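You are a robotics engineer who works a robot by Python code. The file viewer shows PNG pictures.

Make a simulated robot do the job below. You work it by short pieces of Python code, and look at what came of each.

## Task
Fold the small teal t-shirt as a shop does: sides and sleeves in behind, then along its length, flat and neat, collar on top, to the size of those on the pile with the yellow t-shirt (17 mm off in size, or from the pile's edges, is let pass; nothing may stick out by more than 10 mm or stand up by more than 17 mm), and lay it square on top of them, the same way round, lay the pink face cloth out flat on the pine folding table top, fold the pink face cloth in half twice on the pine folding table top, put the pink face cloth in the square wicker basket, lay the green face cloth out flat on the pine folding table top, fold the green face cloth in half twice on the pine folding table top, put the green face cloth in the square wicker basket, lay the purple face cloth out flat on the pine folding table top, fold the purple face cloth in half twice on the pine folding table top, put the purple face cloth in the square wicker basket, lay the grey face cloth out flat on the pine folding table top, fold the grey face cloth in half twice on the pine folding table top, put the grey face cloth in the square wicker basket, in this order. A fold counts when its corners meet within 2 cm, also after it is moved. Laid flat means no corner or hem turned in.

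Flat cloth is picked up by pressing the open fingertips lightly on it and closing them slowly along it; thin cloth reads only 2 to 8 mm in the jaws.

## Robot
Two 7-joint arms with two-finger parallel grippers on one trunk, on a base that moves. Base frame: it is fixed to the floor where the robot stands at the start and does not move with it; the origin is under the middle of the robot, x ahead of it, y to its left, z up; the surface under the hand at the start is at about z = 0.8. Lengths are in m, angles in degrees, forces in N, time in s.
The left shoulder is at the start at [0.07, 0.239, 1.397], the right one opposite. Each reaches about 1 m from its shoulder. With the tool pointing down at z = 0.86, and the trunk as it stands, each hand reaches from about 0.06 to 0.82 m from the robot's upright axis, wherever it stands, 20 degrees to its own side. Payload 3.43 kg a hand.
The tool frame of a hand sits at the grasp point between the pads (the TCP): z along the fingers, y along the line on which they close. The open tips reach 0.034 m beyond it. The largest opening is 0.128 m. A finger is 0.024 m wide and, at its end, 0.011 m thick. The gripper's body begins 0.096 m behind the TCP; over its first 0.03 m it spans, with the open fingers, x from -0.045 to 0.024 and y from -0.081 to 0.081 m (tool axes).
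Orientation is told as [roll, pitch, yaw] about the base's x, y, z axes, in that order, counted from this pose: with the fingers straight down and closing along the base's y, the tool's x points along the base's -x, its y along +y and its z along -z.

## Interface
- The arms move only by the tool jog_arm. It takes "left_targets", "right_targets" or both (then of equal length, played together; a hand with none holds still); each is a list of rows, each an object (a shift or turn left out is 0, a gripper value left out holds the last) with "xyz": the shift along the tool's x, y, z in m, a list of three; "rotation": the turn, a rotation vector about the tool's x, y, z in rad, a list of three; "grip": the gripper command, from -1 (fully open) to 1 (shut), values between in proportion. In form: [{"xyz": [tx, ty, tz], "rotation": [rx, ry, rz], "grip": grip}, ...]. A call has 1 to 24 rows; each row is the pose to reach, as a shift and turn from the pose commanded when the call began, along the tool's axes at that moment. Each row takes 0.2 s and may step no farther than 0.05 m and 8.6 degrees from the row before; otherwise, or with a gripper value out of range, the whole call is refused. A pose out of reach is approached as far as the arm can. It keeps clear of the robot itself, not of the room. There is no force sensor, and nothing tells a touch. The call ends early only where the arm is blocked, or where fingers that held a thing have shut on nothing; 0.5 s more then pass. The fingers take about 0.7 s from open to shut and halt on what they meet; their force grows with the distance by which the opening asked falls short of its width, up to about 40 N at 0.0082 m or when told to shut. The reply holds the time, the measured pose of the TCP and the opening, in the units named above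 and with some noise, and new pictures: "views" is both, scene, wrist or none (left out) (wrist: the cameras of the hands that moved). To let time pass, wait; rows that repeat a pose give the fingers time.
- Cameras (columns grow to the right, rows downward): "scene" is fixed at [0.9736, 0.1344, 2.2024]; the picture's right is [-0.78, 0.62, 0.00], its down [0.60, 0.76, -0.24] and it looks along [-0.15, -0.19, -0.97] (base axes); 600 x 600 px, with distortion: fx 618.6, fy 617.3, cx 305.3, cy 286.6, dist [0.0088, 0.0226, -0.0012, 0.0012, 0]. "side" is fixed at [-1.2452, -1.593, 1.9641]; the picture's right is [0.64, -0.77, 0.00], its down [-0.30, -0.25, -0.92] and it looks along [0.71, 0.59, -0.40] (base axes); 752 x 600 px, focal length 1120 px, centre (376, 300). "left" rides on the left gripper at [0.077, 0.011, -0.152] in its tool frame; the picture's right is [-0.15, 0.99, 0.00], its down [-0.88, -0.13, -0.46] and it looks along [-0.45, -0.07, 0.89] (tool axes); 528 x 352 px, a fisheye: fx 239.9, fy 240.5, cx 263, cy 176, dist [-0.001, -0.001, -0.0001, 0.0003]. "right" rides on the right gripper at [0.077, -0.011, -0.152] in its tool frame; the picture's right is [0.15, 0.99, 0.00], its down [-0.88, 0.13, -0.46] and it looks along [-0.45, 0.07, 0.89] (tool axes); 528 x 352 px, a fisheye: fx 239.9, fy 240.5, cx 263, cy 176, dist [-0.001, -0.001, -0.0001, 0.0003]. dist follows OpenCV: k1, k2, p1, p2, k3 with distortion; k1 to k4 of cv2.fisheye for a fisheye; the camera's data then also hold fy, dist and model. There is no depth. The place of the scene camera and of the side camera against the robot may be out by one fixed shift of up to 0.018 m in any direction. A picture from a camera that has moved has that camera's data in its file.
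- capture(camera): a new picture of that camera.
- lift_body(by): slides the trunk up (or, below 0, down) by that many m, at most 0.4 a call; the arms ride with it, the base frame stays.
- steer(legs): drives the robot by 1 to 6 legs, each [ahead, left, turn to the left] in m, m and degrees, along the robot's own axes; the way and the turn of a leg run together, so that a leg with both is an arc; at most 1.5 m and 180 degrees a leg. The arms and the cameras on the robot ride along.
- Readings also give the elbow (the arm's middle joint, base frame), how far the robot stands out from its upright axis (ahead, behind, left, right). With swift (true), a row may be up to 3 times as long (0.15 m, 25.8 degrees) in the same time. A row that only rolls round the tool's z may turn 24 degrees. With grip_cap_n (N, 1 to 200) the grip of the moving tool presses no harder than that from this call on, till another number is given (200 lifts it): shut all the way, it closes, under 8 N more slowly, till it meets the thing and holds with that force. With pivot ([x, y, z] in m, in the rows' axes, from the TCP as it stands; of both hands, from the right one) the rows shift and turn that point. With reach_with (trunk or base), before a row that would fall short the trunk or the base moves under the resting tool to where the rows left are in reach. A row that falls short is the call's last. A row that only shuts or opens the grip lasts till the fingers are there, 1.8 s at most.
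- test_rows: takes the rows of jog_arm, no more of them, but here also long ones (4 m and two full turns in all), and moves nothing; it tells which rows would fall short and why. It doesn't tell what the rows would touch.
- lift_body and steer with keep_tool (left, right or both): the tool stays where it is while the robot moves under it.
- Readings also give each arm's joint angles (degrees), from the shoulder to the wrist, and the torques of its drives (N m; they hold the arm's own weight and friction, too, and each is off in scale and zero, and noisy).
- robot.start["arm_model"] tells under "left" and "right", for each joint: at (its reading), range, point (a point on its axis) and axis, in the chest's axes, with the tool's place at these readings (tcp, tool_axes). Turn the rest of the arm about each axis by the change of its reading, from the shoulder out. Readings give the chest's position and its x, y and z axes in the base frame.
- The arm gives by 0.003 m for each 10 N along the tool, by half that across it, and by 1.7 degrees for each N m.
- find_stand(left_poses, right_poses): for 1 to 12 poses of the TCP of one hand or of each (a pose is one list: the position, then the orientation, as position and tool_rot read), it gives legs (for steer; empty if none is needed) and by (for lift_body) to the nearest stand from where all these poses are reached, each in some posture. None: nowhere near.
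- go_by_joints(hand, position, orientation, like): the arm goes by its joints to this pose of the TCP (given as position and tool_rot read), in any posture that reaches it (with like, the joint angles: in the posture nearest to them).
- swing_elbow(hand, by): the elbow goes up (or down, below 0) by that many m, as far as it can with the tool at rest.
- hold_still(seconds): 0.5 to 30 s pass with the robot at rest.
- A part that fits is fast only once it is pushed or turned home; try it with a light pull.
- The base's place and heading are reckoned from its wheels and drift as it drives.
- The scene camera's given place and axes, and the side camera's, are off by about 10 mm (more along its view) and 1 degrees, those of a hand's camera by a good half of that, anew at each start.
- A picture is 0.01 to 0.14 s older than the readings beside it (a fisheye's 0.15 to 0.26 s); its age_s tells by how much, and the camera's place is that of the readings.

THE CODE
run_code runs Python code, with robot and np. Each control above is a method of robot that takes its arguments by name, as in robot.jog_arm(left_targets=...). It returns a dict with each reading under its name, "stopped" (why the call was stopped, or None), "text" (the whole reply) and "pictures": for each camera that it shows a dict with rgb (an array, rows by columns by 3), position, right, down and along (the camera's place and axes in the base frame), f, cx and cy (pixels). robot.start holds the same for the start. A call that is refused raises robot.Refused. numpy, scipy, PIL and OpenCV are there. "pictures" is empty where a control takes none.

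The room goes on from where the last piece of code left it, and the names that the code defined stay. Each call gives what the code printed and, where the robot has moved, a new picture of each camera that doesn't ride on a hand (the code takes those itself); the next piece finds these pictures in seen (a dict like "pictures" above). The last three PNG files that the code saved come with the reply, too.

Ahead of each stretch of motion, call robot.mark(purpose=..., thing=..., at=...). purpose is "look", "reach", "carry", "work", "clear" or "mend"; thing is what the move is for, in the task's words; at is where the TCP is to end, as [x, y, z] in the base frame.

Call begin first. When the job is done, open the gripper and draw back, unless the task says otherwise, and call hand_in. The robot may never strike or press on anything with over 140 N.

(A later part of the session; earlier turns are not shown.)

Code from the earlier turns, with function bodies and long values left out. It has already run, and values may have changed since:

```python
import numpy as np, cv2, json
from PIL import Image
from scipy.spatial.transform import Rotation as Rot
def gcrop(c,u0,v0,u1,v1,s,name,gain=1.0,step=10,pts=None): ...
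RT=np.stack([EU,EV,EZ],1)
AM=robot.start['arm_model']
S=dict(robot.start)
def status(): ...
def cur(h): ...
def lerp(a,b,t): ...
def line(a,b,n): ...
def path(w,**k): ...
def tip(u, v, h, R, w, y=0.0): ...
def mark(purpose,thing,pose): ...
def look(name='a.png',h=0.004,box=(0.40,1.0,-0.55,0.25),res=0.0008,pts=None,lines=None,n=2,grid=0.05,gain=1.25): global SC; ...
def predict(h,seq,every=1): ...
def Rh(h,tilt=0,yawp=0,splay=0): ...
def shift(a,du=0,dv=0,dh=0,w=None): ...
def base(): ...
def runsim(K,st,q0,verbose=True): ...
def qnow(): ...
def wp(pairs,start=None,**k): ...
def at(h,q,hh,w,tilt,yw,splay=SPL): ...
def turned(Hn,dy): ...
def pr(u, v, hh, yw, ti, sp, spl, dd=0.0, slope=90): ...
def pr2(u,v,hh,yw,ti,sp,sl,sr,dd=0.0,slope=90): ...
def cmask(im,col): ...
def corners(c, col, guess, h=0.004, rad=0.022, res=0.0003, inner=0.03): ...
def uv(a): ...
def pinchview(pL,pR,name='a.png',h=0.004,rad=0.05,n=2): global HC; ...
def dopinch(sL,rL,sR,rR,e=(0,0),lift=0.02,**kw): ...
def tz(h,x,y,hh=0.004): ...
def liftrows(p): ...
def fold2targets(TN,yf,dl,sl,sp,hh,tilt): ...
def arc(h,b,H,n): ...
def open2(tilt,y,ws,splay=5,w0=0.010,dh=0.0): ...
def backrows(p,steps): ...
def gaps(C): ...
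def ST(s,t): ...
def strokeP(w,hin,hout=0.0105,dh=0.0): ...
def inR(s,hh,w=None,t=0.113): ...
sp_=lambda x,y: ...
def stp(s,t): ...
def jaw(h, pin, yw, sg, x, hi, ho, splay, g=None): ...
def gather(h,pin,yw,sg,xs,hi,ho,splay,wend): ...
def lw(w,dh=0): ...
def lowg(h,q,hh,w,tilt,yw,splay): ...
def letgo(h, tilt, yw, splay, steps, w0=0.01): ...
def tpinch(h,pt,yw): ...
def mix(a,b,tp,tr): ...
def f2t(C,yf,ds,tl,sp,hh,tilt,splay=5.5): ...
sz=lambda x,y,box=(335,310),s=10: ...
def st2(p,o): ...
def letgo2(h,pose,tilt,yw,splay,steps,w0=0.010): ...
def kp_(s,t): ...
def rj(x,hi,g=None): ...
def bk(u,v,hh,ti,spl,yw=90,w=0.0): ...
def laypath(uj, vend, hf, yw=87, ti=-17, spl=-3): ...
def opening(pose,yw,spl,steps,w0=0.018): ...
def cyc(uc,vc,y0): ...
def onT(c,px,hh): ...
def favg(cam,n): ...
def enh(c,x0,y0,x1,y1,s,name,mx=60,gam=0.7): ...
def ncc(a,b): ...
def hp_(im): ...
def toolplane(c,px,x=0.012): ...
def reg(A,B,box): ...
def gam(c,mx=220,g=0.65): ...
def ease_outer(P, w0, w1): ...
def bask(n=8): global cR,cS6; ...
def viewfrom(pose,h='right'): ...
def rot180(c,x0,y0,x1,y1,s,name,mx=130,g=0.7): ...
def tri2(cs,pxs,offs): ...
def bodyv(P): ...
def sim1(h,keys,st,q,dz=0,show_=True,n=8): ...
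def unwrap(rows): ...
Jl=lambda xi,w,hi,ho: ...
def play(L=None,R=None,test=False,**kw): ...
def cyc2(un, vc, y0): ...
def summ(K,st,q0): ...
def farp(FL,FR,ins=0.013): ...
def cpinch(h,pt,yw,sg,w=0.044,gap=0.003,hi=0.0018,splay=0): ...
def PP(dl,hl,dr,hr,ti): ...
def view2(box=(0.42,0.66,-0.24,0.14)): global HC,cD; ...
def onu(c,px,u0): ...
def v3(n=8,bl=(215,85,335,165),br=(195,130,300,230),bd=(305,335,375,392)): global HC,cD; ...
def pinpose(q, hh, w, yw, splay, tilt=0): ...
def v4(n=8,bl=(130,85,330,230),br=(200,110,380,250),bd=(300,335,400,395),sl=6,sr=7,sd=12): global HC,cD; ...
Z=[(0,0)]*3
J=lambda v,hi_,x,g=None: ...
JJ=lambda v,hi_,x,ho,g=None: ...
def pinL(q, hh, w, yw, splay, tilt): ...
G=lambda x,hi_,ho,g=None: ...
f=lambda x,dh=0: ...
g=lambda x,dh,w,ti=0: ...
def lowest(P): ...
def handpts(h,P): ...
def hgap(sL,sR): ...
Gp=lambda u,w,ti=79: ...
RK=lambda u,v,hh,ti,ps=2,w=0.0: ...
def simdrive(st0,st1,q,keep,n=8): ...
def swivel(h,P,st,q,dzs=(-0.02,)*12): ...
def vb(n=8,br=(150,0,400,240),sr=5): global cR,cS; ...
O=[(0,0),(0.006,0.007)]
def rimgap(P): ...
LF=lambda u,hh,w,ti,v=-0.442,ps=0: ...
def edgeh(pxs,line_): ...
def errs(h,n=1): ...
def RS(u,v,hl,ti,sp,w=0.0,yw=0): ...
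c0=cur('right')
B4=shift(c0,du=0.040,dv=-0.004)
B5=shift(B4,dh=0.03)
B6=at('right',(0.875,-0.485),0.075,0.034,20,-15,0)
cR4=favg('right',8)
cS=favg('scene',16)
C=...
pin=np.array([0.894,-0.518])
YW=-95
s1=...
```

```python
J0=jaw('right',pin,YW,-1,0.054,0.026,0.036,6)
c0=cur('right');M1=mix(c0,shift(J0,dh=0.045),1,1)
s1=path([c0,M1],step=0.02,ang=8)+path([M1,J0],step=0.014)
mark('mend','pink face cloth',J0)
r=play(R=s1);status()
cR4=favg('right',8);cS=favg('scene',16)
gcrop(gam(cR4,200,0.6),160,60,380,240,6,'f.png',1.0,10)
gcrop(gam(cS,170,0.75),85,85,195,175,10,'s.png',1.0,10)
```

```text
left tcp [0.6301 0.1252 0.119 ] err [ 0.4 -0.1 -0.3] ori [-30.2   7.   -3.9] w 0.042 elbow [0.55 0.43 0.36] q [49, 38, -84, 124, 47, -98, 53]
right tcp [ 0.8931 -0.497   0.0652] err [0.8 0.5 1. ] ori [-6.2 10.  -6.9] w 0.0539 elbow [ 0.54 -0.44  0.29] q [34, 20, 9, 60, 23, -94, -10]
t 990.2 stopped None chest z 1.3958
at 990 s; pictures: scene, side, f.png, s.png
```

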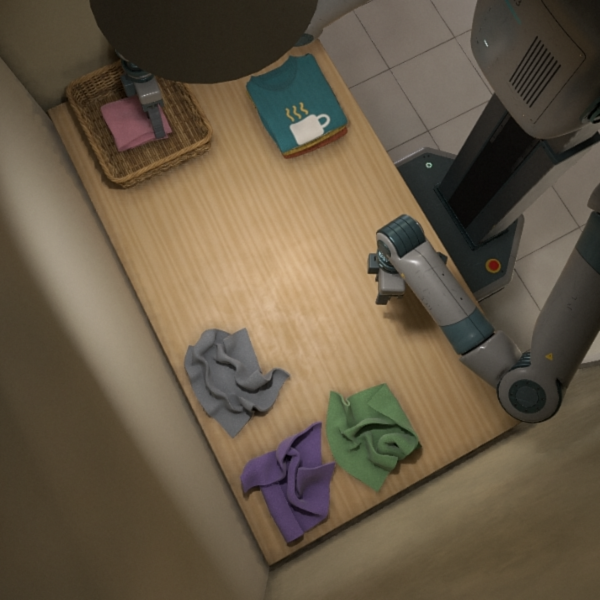

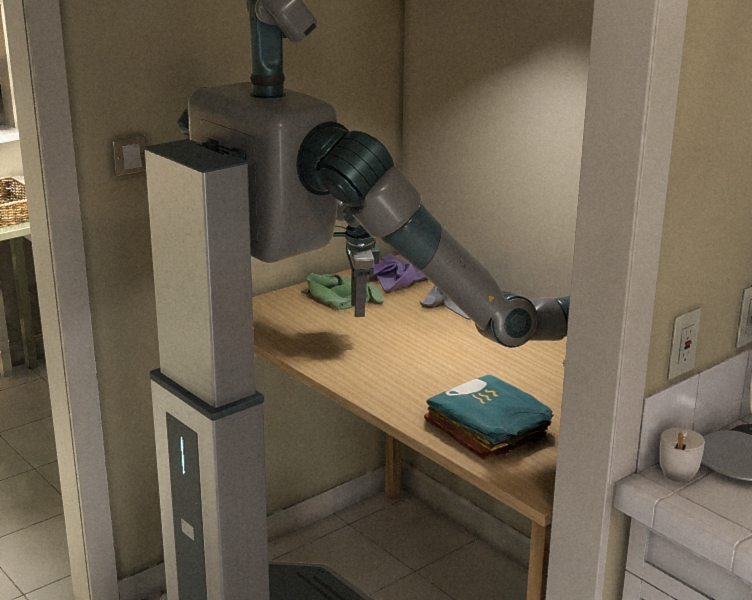

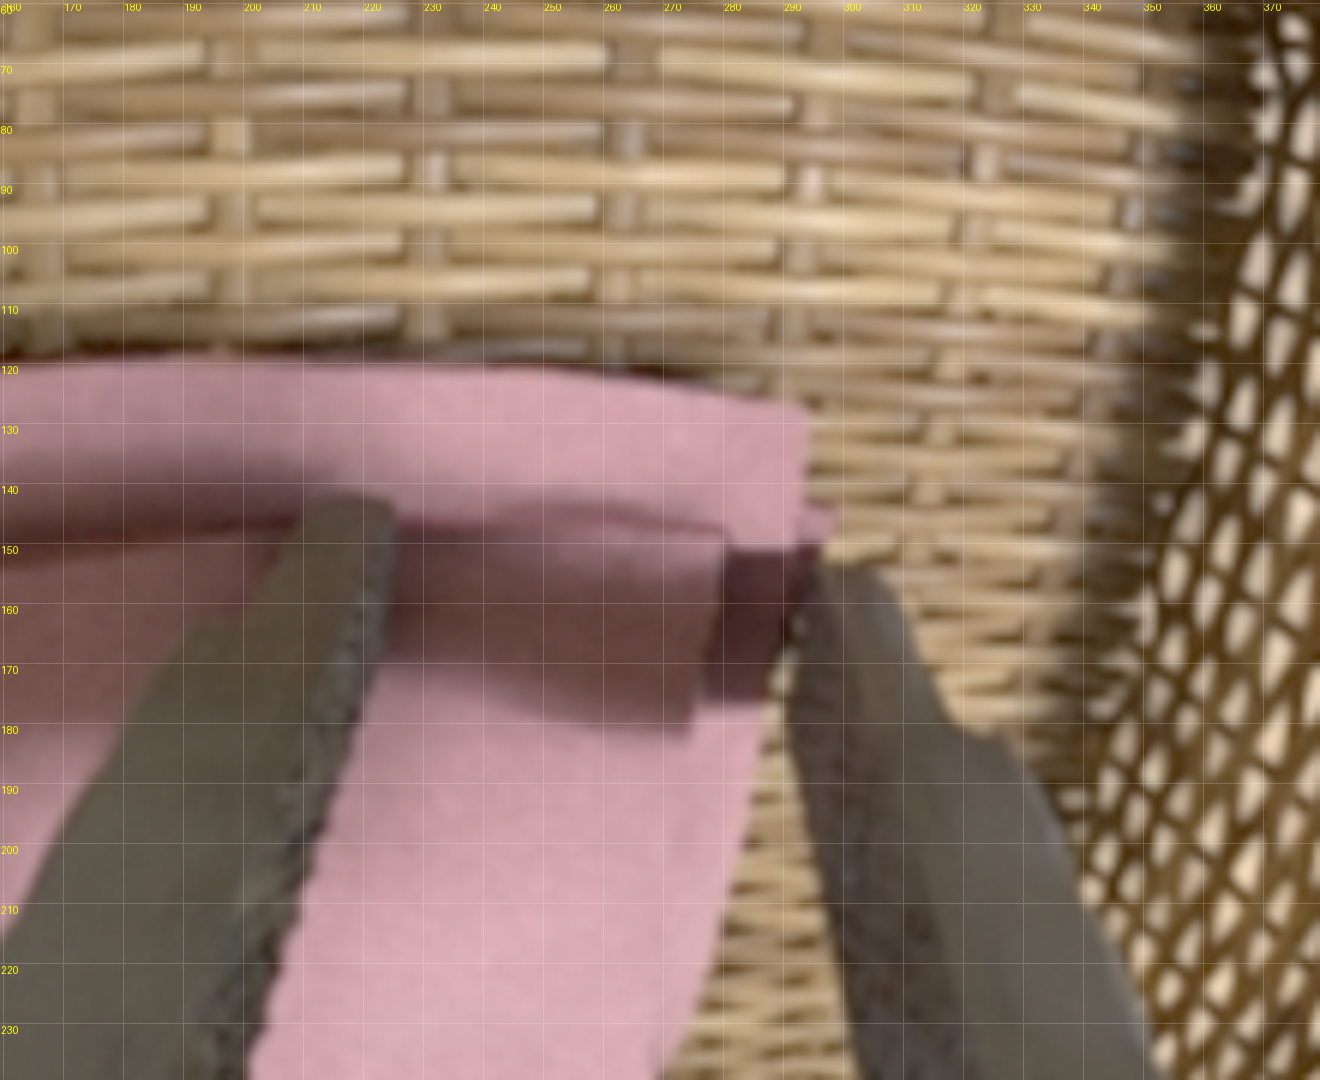

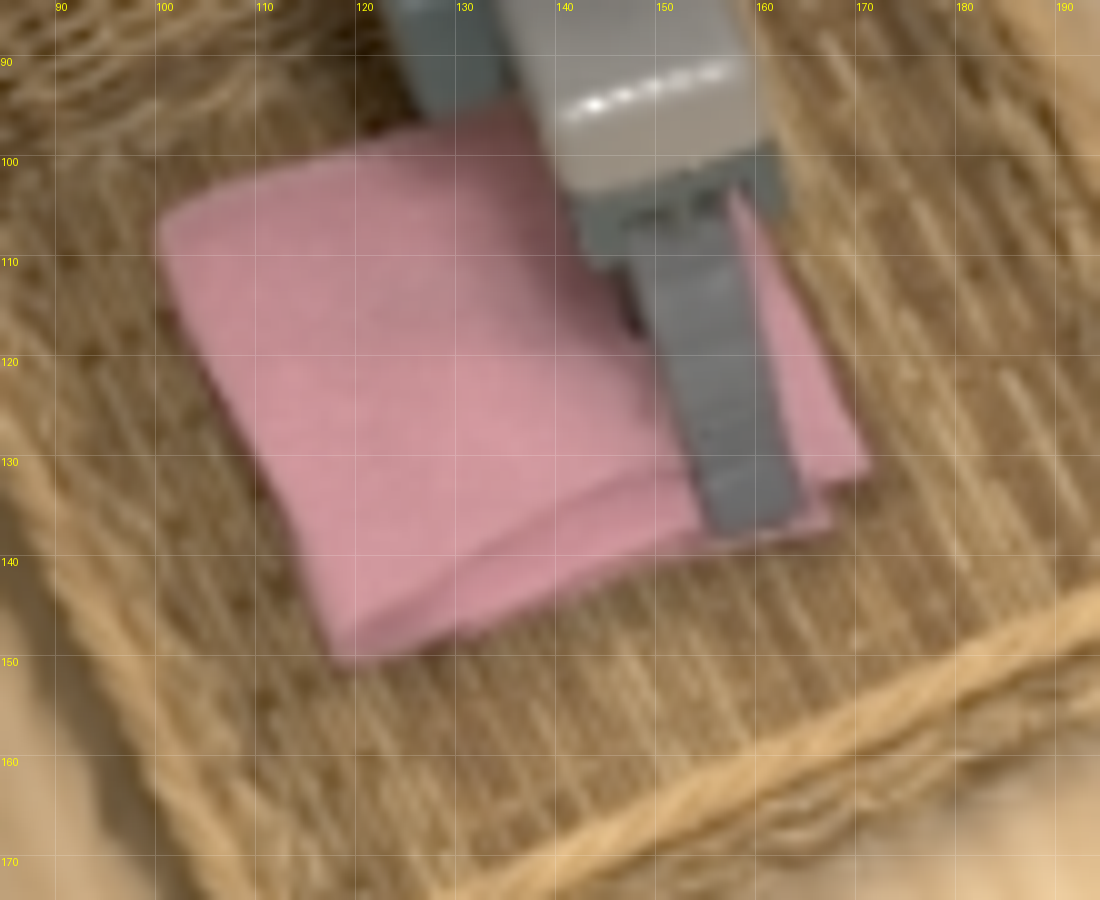

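```python
print('k3',tri2([cR4,cS],[(294,127.5),(171.5,131.3)],O),[onT(cR4,(280.5,148),hh).round(4) for hh in(0.035,0.04,0.045)])
s1=[jaw('right',pin,YW,-1,x,0.026,ho,6) for x,ho in((0.050,0.0372),(0.046,0.0372),(0.041,0.036),(0.036,0.0345))]
r=play(R=s1);print(S['right_width'],errs('right'))
cR4=favg('right',8)
gcrop(gam(cR4,200,0.6),190,100,330,220,9,'f.png',1.0,10)
```

```text
k3 (array([ 0.8683, -0.4657,  0.032 ]), [0.0001, 0.0001]) [array([ 0.8841, -0.4753,  0.035 ]), array([ 0.8815, -0.4768,  0.04  ]), array([ 0.8789, -0.4783,  0.045 ])]
0.0354 [0.5 1.3 0.9]
at 991 s; pictures: scene, side, f.png
```

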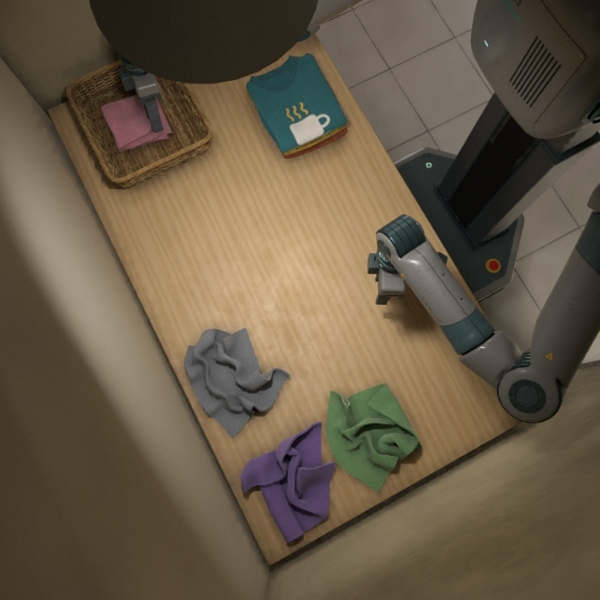

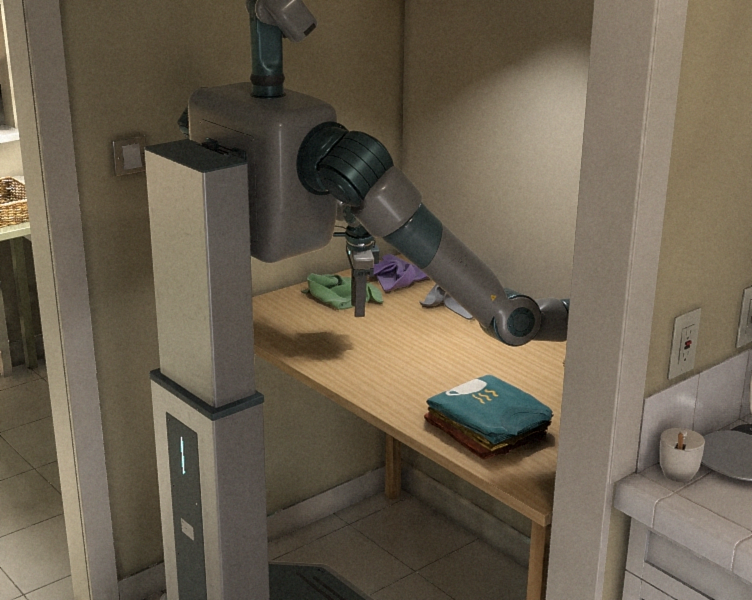

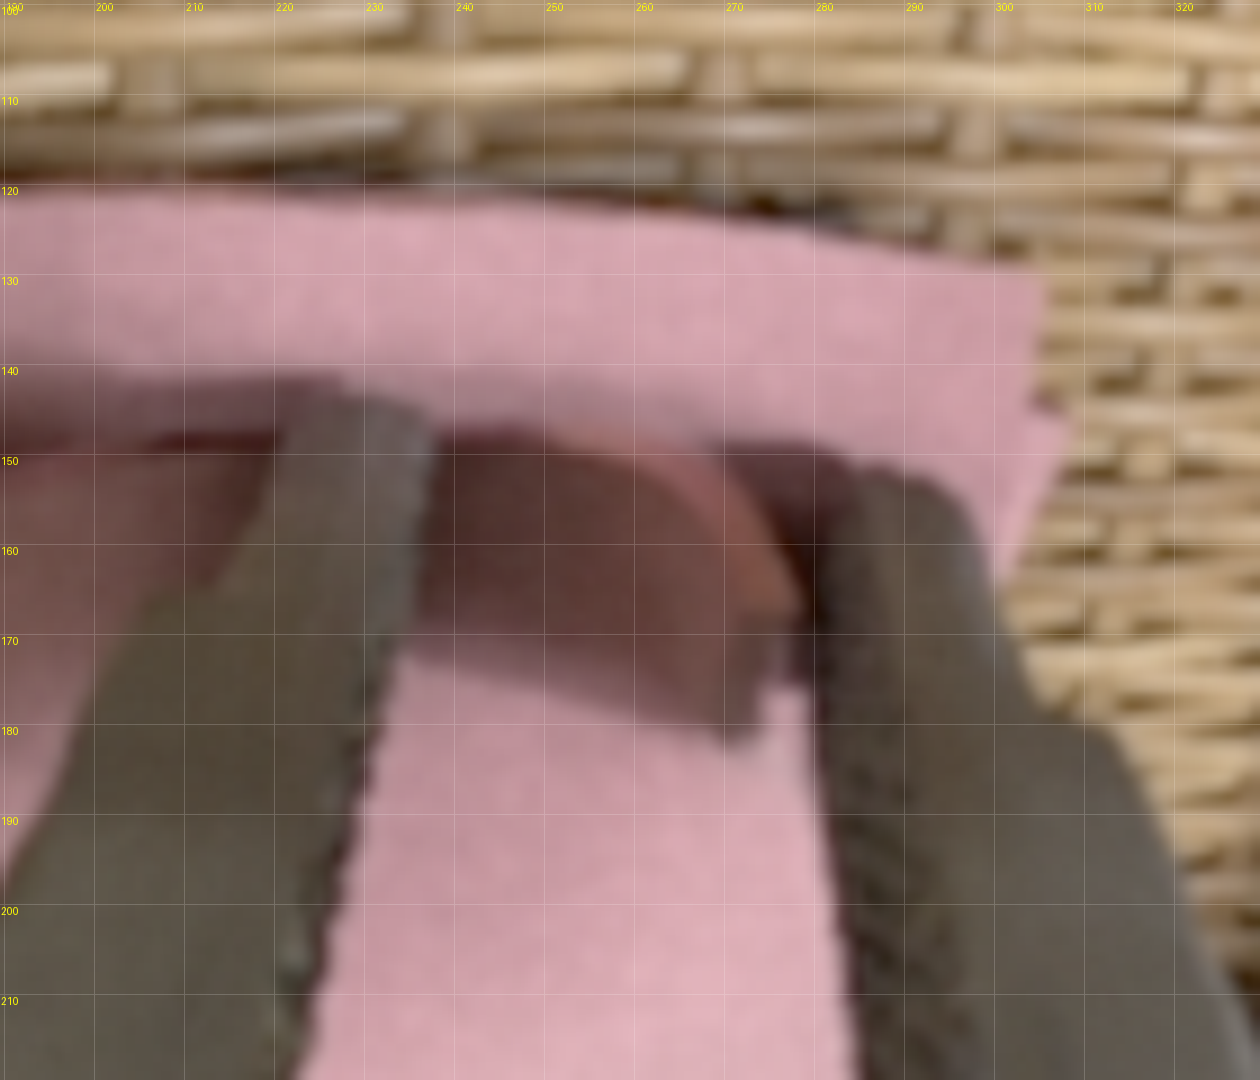

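```python
xs_=np.array([0.036,0.0315,0.027,0.0225,0.018,0.0135]);st,rows=gather('right',pin,YW,-1,xs_,0.026,0.026+xs_*np.array([.236,.22,.2,.17,.14,.1]),6,0.005)
rows=rows+[shift(rows[-1],dh=0.004),shift(rows[-1],dh=0.015),shift(rows[-1],dh=0.035)]
r=play(R=rows,grip_cap_n=20);print(S['right_width'],errs('right'),r['stopped'])
cR4=favg('right',8);cS=favg('scene',12)
gcrop(gam(cR4,200,0.6),150,60,370,240,6,'f.png',1.0,10)
gcrop(gam(cS,170,0.75),85,85,195,175,10,'s.png',1.0,10)
```

```text
0.0038 [0.9 0.3 0.1] None
at 994 s; pictures: scene, side, f.png, s.png
```

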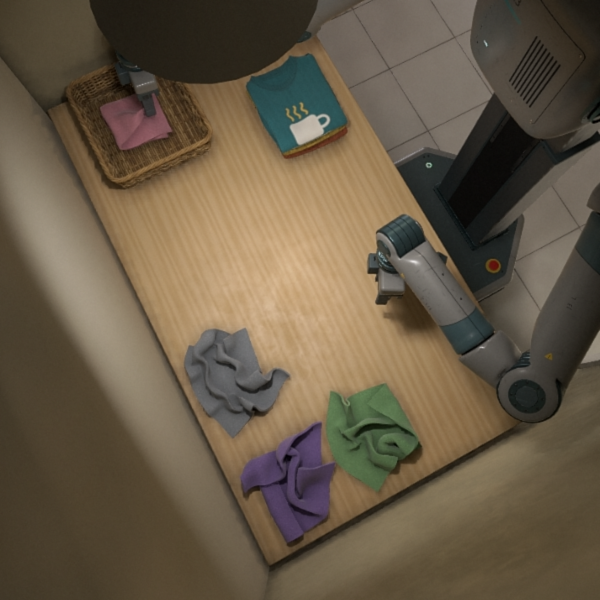

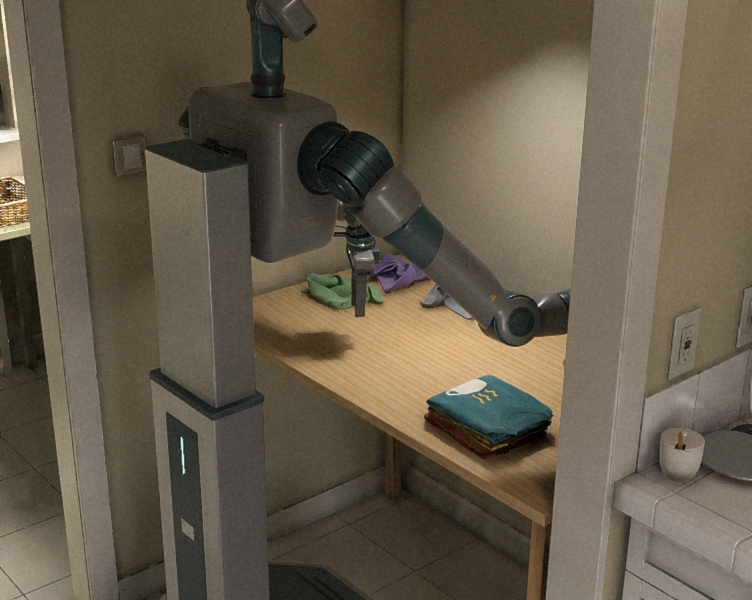

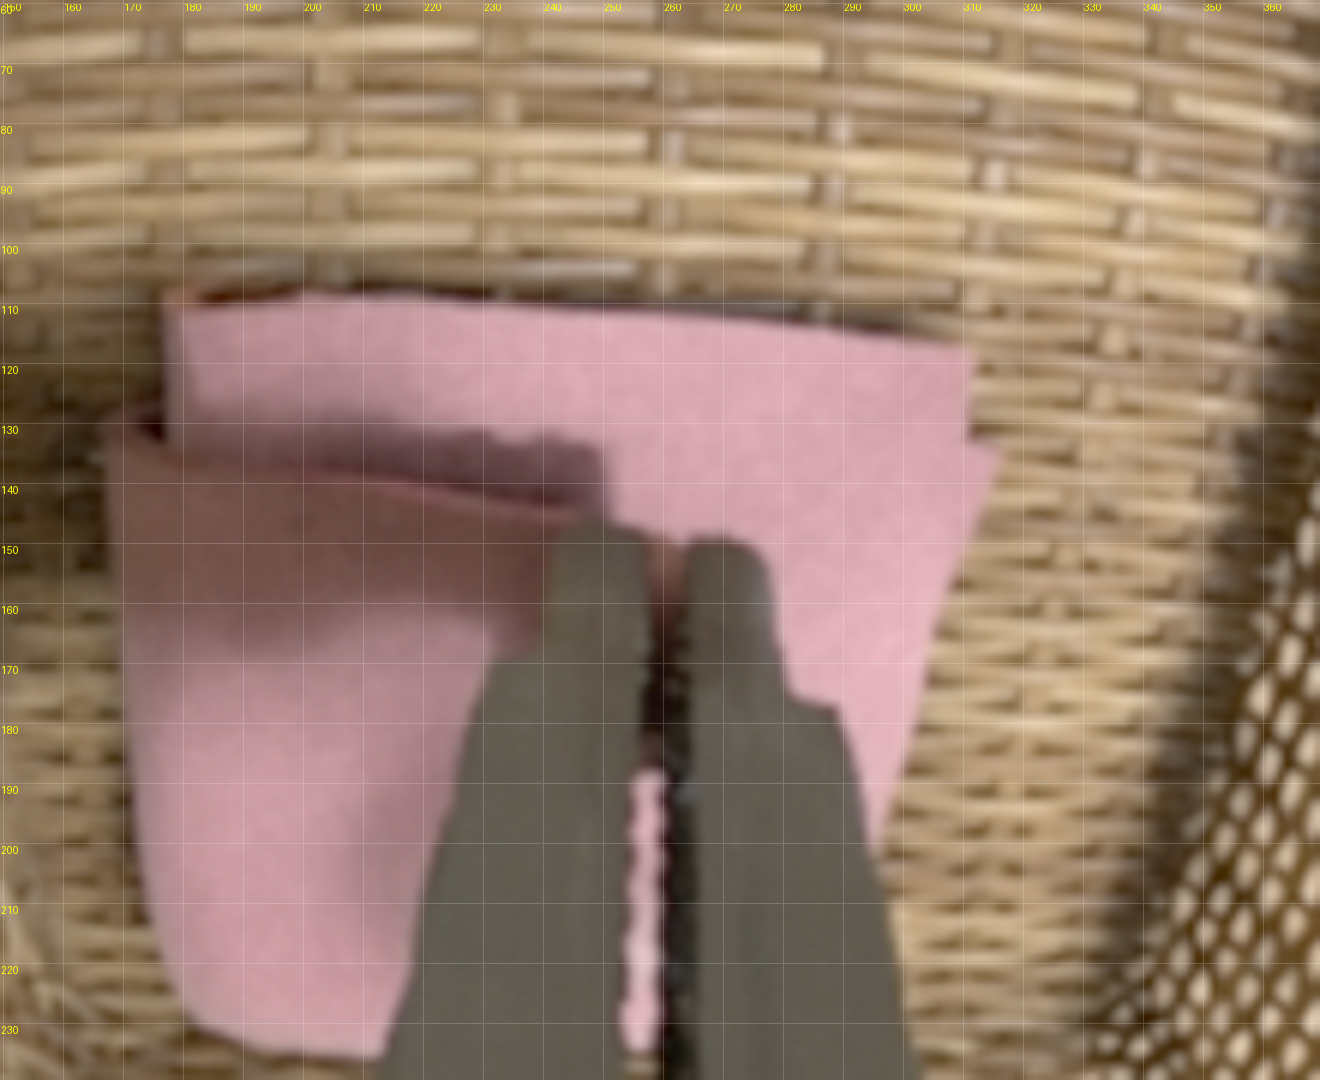

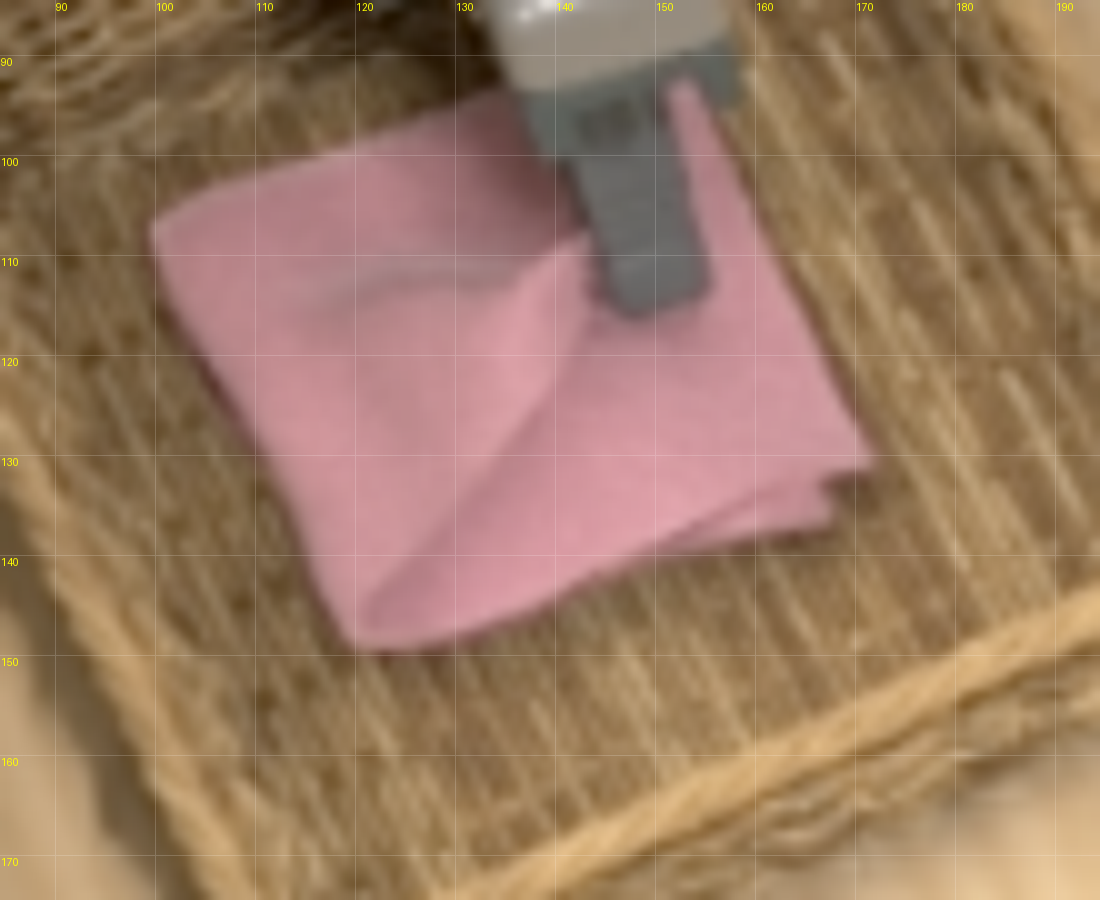

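```python
c0=cur('right')
K_=[c0,at('right',(0.895,-0.515),0.16,0,0,-85,14),at('right',(0.885,-0.49),0.30,0,14,-55,16),at('right',(0.87,-0.42),0.43,0,28,-25,10),at('right',(0.85,-0.28),0.445,0,30,-8,6),at('right',(0.80,-0.14),0.42,0,26,0,6)]
s1=path(K_,step=0.04,ang=7.5);print(len(s1))
E=predict('right',s1);print(E[::3].round(2));print(hgap([cur('left')],s1).min())
runsim([('k%d'%i,(cur('left'),k)) for i,k in enumerate(K_)],base(),qnow())
```

```text
19
right elbow v range -0.57 -0.44 h min 0.29 end [ 0.66 -0.45  0.48] q [69, 26, -52, 125, 60, -115, -13] res 0.0001
[[ 0.54 -0.44  0.29]
 [ 0.53 -0.47  0.29]
 [ 0.53 -0.5   0.32]
 [ 0.55 -0.56  0.39]
 [ 0.58 -0.56  0.45]
 [ 0.63 -0.51  0.47]
 [ 0.66 -0.45  0.48]]
0.22
k0     | l el [0.55 0.43 0.36] q [48, 38, -84, 124, 47, -98, 53]  | r el [ 0.54 -0.44  0.29] q [34, 21, 8, 64, 19, -97, -9]  gap 0.349
k1     | l el [0.55 0.43 0.36] q [48, 38, -84, 124, 47, -98, 53]  | r el [ 0.53 -0.46  0.29] q [32, 23, 7, 84, 21, -106, -13]  gap 0.349
k2     | l el [0.55 0.43 0.36] q [48, 38, -84, 124, 47, -98, 53]  | r el [ 0.53 -0.51  0.33] q [37, 32, -2, 102, 33, -115, -29]  gap 0.349
k3     | l el [0.55 0.43 0.36] q [48, 38, -84, 124, 47, -98, 53]  | r el [ 0.56 -0.58  0.43] q [52, 44, -22, 116, 52, -115, -32]  gap 0.349
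k4     | l el [0.55 0.43 0.36] q [48, 38, -84, 124, 47, -98, 53]  | r el [ 0.61 -0.53  0.47] q [63, 38, -39, 123, 57, -115, -26]  gap 0.349
k5     | l el [0.55 0.43 0.36] q [48, 38, -84, 124, 47, -98, 53]  | r el [ 0.67 -0.45  0.48] q [69, 26, -53, 125, 61, -115, -12]  gap 0.258
at 994 s; pictures: none, as the robot has not moved
```

```python
def lean(h,q,hh,w,yw,al,be=0):
    # hand turned to yw, then its tips leant al degrees away from the robot and be degrees to the left
    M=(Rot.from_euler('y',-al,degrees=True)*Rot.from_euler('x',be,degrees=True)).as_matrix()
    return tip(q[0],q[1],hh,RT@M@RT.T@Rh(h,0,yw,0),w)
K_=[c0,lean('right',(0.90,-0.51),0.16,0,-82,18,5),lean('right',(0.905,-0.47),0.30,0,-55,34,5),lean('right',(0.90,-0.39),0.43,0,-28,48,8),lean('right',(0.88,-0.26),0.44,0,-10,48,10),lean('right',(0.82,-0.13),0.42,0,0,42,10)]
s1=path(K_,step=0.04,ang=7.5);print(len(s1))
E=predict('right',s1);print(hgap([cur('left')],s1).min())
runsim([('k%d'%i,(cur('left'),k)) for i,k in enumerate(K_)],base(),qnow())
```

```text
19
right elbow v range -0.5 -0.43 h min 0.28 end [ 0.63 -0.43  0.39] q [56, 22, -43, 133, 36, -115, -27] res 0.0001
0.197
k0     | l el [0.55 0.43 0.36] q [48, 38, -84, 124, 47, -98, 53]  | r el [ 0.54 -0.44  0.29] q [34, 21, 8, 64, 19, -97, -9]  gap 0.349
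k1     | l el [0.55 0.43 0.36] q [48, 38, -84, 124, 47, -98, 53]  | r el [ 0.52 -0.46  0.28] q [30, 23, 10, 85, 26, -102, -17]  gap 0.349
k2     | l el [0.55 0.43 0.36] q [48, 38, -84, 124, 47, -98, 53]  | r el [ 0.51 -0.49  0.29] q [30, 28, 7, 107, 34, -104, -32]  gap 0.349
k3     | l el [0.55 0.43 0.36] q [48, 38, -84, 124, 47, -98, 53]  | r el [ 0.54 -0.5   0.32] q [36, 31, 0, 122, 39, -104, -44]  gap 0.349
k4     | l el [0.55 0.43 0.36] q [48, 38, -84, 124, 47, -98, 53]  | r el [ 0.58 -0.46  0.33] q [43, 25, -16, 129, 33, -109, -46]  gap 0.349
k5     | l el [0.55 0.43 0.36] q [48, 38, -84, 124, 47, -98, 53]  | r el [ 0.64 -0.43  0.39] q [56, 23, -45, 134, 37, -115, -25]  gap 0.238
at 994 s; pictures: none, as the robot has not moved
```

```python
mark('mend','pink face cloth',K_[-1])
r=play(R=s1,grip_cap_n=20);status()
HC={h:favg(h,4) for h in('left','right')};cD=favg('side',6)
Image.fromarray(np.vstack([gam(HC[h],230,0.8)['rgb'] for h in('left','right')])).resize((1056,1408),Image.BICUBIC).save('h.png')
gcrop(gam(cD,220,0.8),380,120,570,380,5,'d.png',1.0,10)
look('a.png',h=0.20,box=(0.6,1.05,-0.35,0.1),res=0.0005,n=6)
```

```text
left tcp [0.6303 0.1253 0.119 ] err [ 0.6  0.  -0.3] ori [-30.2   7.   -3.9] w 0.042 elbow [0.55 0.43 0.36] q [49, 38, -84, 124, 47, -98, 53]
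right tcp [ 0.7978 -0.1352  0.4457] err [0.2 0.7 0.8] ori [ 90.    9.9 -41.9] w 0.0038 elbow [ 0.65 -0.48  0.48] q [69, 31, -60, 133, 45, -104, -12]
t 998.5 stopped None chest z 1.3957
at 1003 s; pictures: scene, side, h.png, d.png, a.png
```

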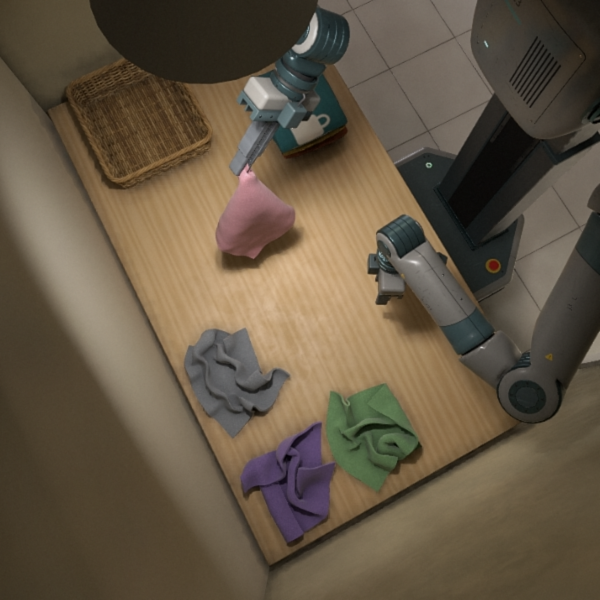

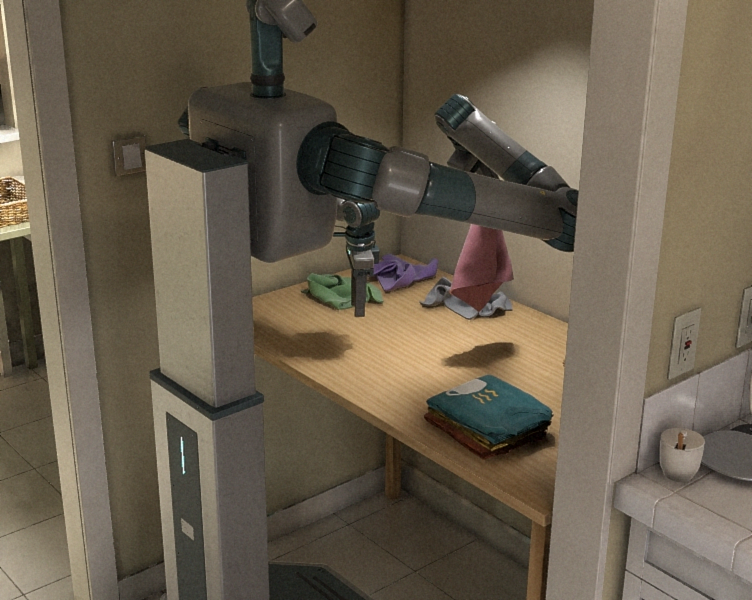

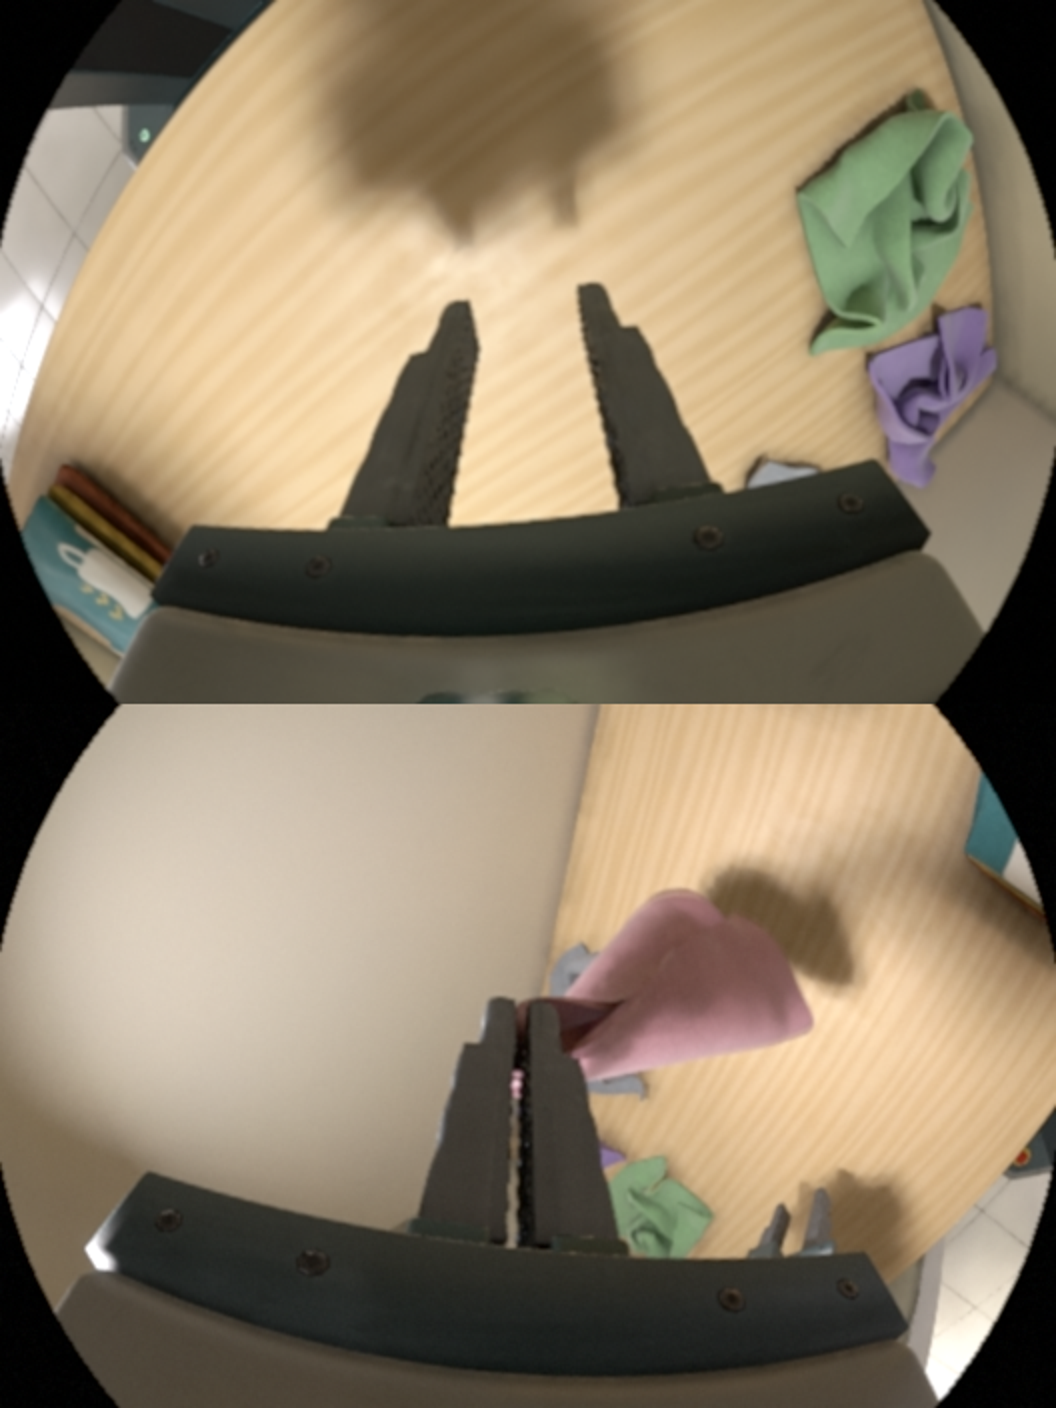

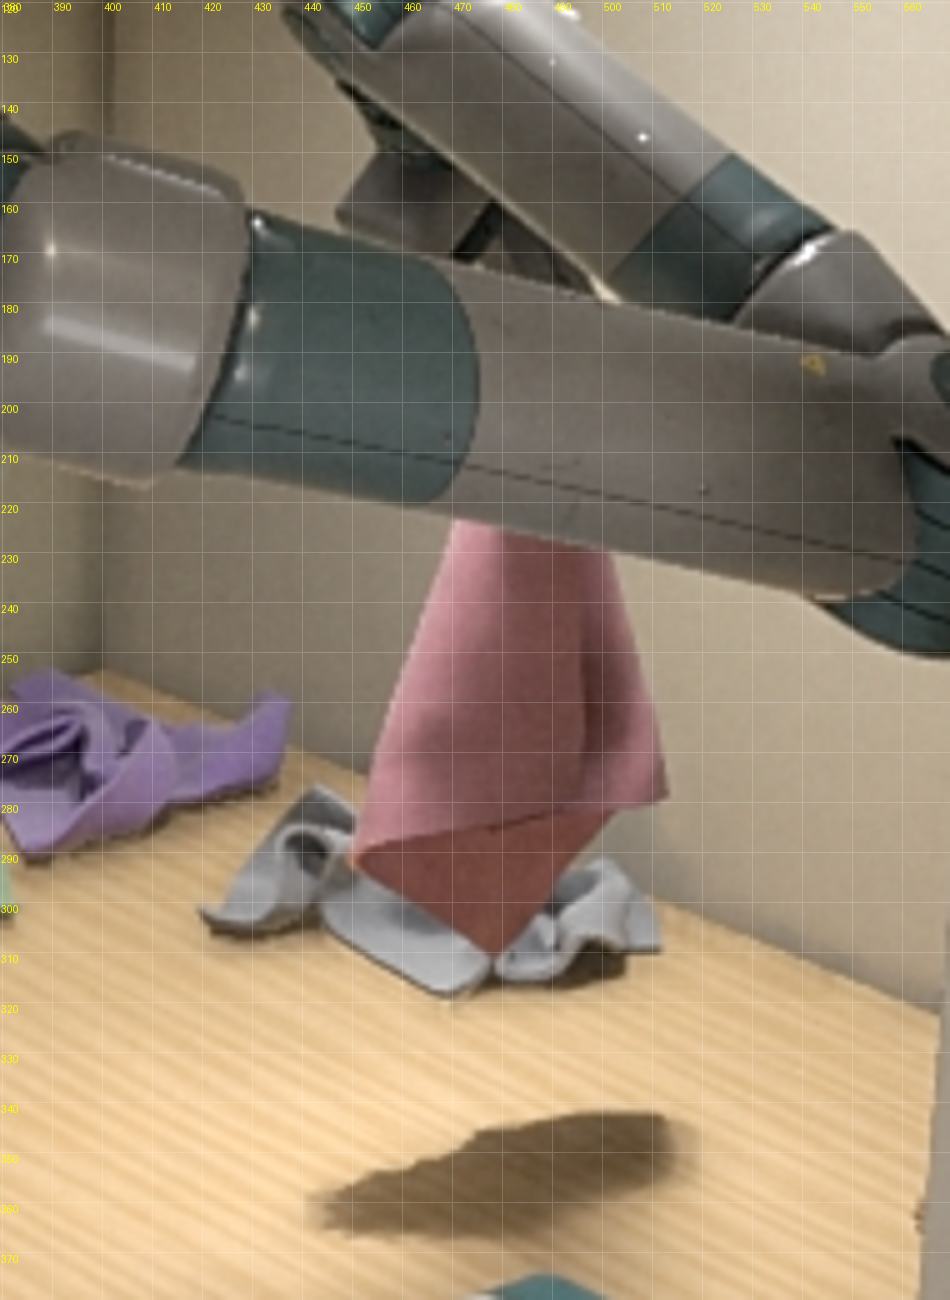

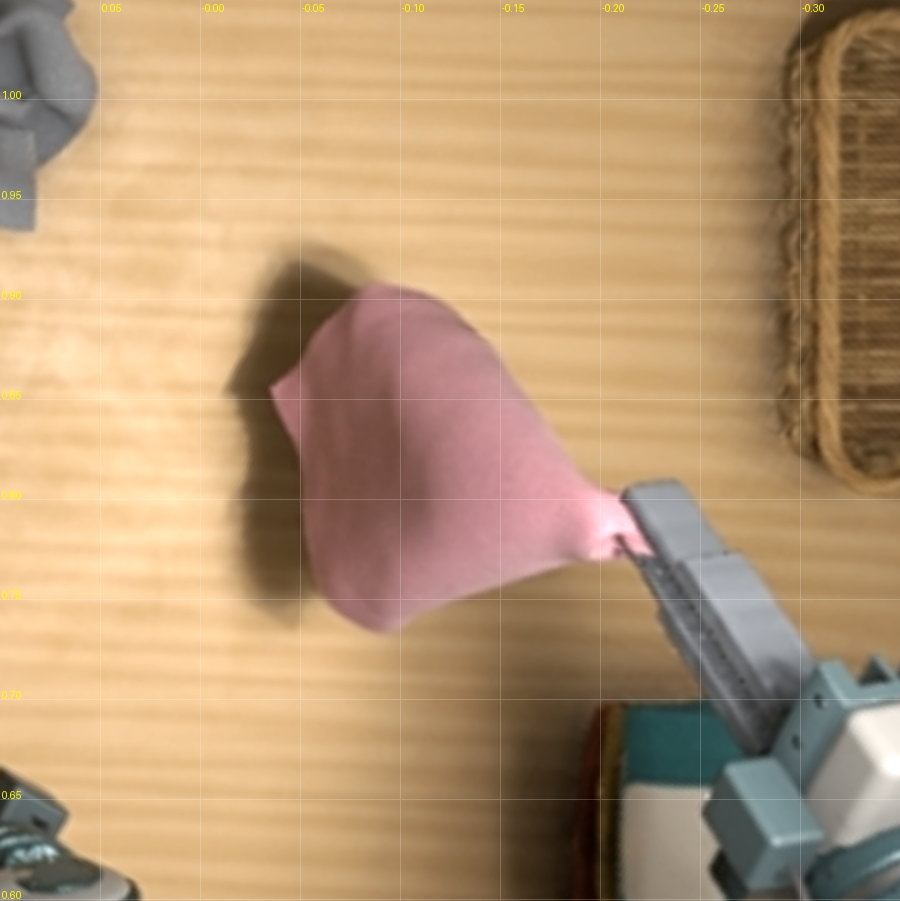

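```python
print('k3',tri2([HC['right'],cD],[(360,105.5),(496,281)],Z[:2]),'nearfold',tri2([HC['right'],cD],[(406,160),(451,291)],Z[:2]))
print(AM['right']['range'])
cL0=cur('left');c0=cur('right')
Lp=at('left',(0.56,0.20),0.10,0.044,8,62,0)
K_=[(cL0,c0),(lerp(cL0,Lp,.6),lean('right',(0.77,-0.09),0.405,0,-60,38,10)),(Lp,lean('right',(0.70,-0.04),0.375,0,-125,32,12)),(Lp,lean('right',(0.80,-0.125),0.21,0,-128,24,8)),(Lp,lean('right',(0.935,-0.235),0.04,0,-128,18,5))]
runsim([('k%d'%i,k) for i,k in enumerate(K_)],base(),qnow())
sL,sR=wp(K_[1:],step=0.04,ang=8);print(len(sL),hgap(sL,sR).min())
```

```text
k3 (array([ 0.8254, -0.1453,  0.1973]), [0.0, 0.0]) nearfold (array([ 0.7285, -0.0975,  0.1824]), [0.0003, 0.0003])
[[-66.0, 170.0], [-23.0, 147.0], [-147.0, 147.0], [20.0, 144.0], [-164.0, 164.0], [-115.0, 115.0], [-172.0, 172.0]]
k0     | l el [0.55 0.43 0.36] q [48, 38, -84, 124, 47, -98, 53]  | r el [ 0.65 -0.48  0.48] q [68, 31, -61, 134, 44, -104, -12]  gap 0.238
k1     | l el [0.52 0.47 0.37] q [46, 45, -85, 133, 45, -98, 56]  | r el [ 0.66 -0.42  0.44] q [64, 22, -58, 137, 44, -115, 53]  gap 0.231
k2     | l el [0.49 0.5  0.39] q [44, 50, -85, 138, 43, -97, 57]  | r el [ 0.68 -0.38  0.46] q [68, 17, -69, 140, 50, -115, 135]  gap 0.197
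k3     | l el [0.49 0.5  0.39] q [44, 50, -85, 138, 43, -97, 57]  | r el [ 0.61 -0.49  0.4 ] q [57, 32, -73, 120, 43, -89, 116]  gap 0.273
k4     | l el [0.49 0.5  0.39] q [44, 50, -85, 138, 43, -97, 57]  | r el [ 0.61 -0.47  0.38] q [53, 30, -75, 77, 50, -63, 87]  gap 0.349
27 0.18
at 1003 s; pictures: none, as the robot has not moved
```

```python
K_=[(cL0,c0),(cL0,lean('right',(0.78,-0.11),0.405,0,-60,40,10)),(cL0,lean('right',(0.715,-0.075),0.365,0,-125,34,12)),(cL0,lean('right',(0.715,-0.072),0.325,0,-128,32,11)),(cL0,lean('right',(0.82,-0.155),0.20,0,-128,24,8)),(cL0,lean('right',(0.955,-0.265),0.045,0,-128,20,5))]
runsim([('k%d'%i,k) for i,k in enumerate(K_)],base(),qnow())
sL,sR=wp(K_[1:],step=0.036,ang=8.3);print(len(sL),hgap(sL,sR).min())
```

```text
k0     | l el [0.55 0.43 0.36] q [48, 38, -84, 124, 47, -98, 53]  | r el [ 0.65 -0.48  0.48] q [68, 31, -61, 134, 44, -104, -12]  gap 0.238
k1     | l el [0.55 0.43 0.36] q [48, 38, -84, 124, 47, -98, 53]  | r el [ 0.65 -0.43  0.42] q [61, 24, -54, 138, 41, -115, 47]  gap 0.207
k2     | l el [0.55 0.43 0.36] q [48, 38, -84, 124, 47, -98, 53]  | r el [ 0.66 -0.41  0.42] q [63, 22, -64, 142, 45, -115, 127]  gap 0.159
k3     | l el [0.55 0.43 0.36] q [48, 38, -84, 124, 47, -98, 53]  | r el [ 0.65 -0.42  0.4 ] q [59, 22, -67, 140, 41, -113, 128]  gap 0.135
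k4     | l el [0.55 0.43 0.36] q [48, 38, -84, 124, 47, -98, 53]  | r el [ 0.59 -0.5   0.38] q [52, 35, -67, 117, 42, -88, 108]  gap 0.215
k5     | l el [0.55 0.43 0.36] q [48, 38, -84, 124, 47, -98, 53]  | r el [ 0.59 -0.48  0.37] q [51, 31, -69, 75, 49, -63, 81]  gap 0.349
29 0.134
at 1003 s; pictures: none, as the robot has not moved
```

```python
s1=path([c0,K_[1][1],K_[2][1]],step=0.036,ang=8.3)
mark('mend','pink face cloth',K_[2][1])
r=play(R=s1);status()
HC={h:favg(h,2) for h in('left','right')};cD=favg('side',3)
Image.fromarray(np.vstack([gam(HC[h],230,0.8)['rgb'] for h in('left','right')])).resize((1056,1408),Image.BICUBIC).save('h.png')
gcrop(gam(cD,220,0.8),350,150,540,400,5,'d.png',1.0,10)
look('a.png',h=0.12,box=(0.5,0.95,-0.30,0.15),res=0.0005,n=3)
```

```text
left tcp [0.6303 0.1256 0.1188] err [ 0.6  0.3 -0.5] ori [-30.2   7.   -3.9] w 0.042 elbow [0.55 0.43 0.36] q [48, 38, -84, 124, 47, -98, 53]
right tcp [ 0.6965 -0.0816  0.3935] err [0.1 0.4 0.9] ori [-35.   12.1 -33.8] w 0.0035 elbow [ 0.68 -0.44  0.52] q [77, 26, -79, 142, 50, -103, 139]
t 1007.9 stopped None chest z 1.3962
at 1013 s; pictures: scene, side, h.png, d.png, a.png
```

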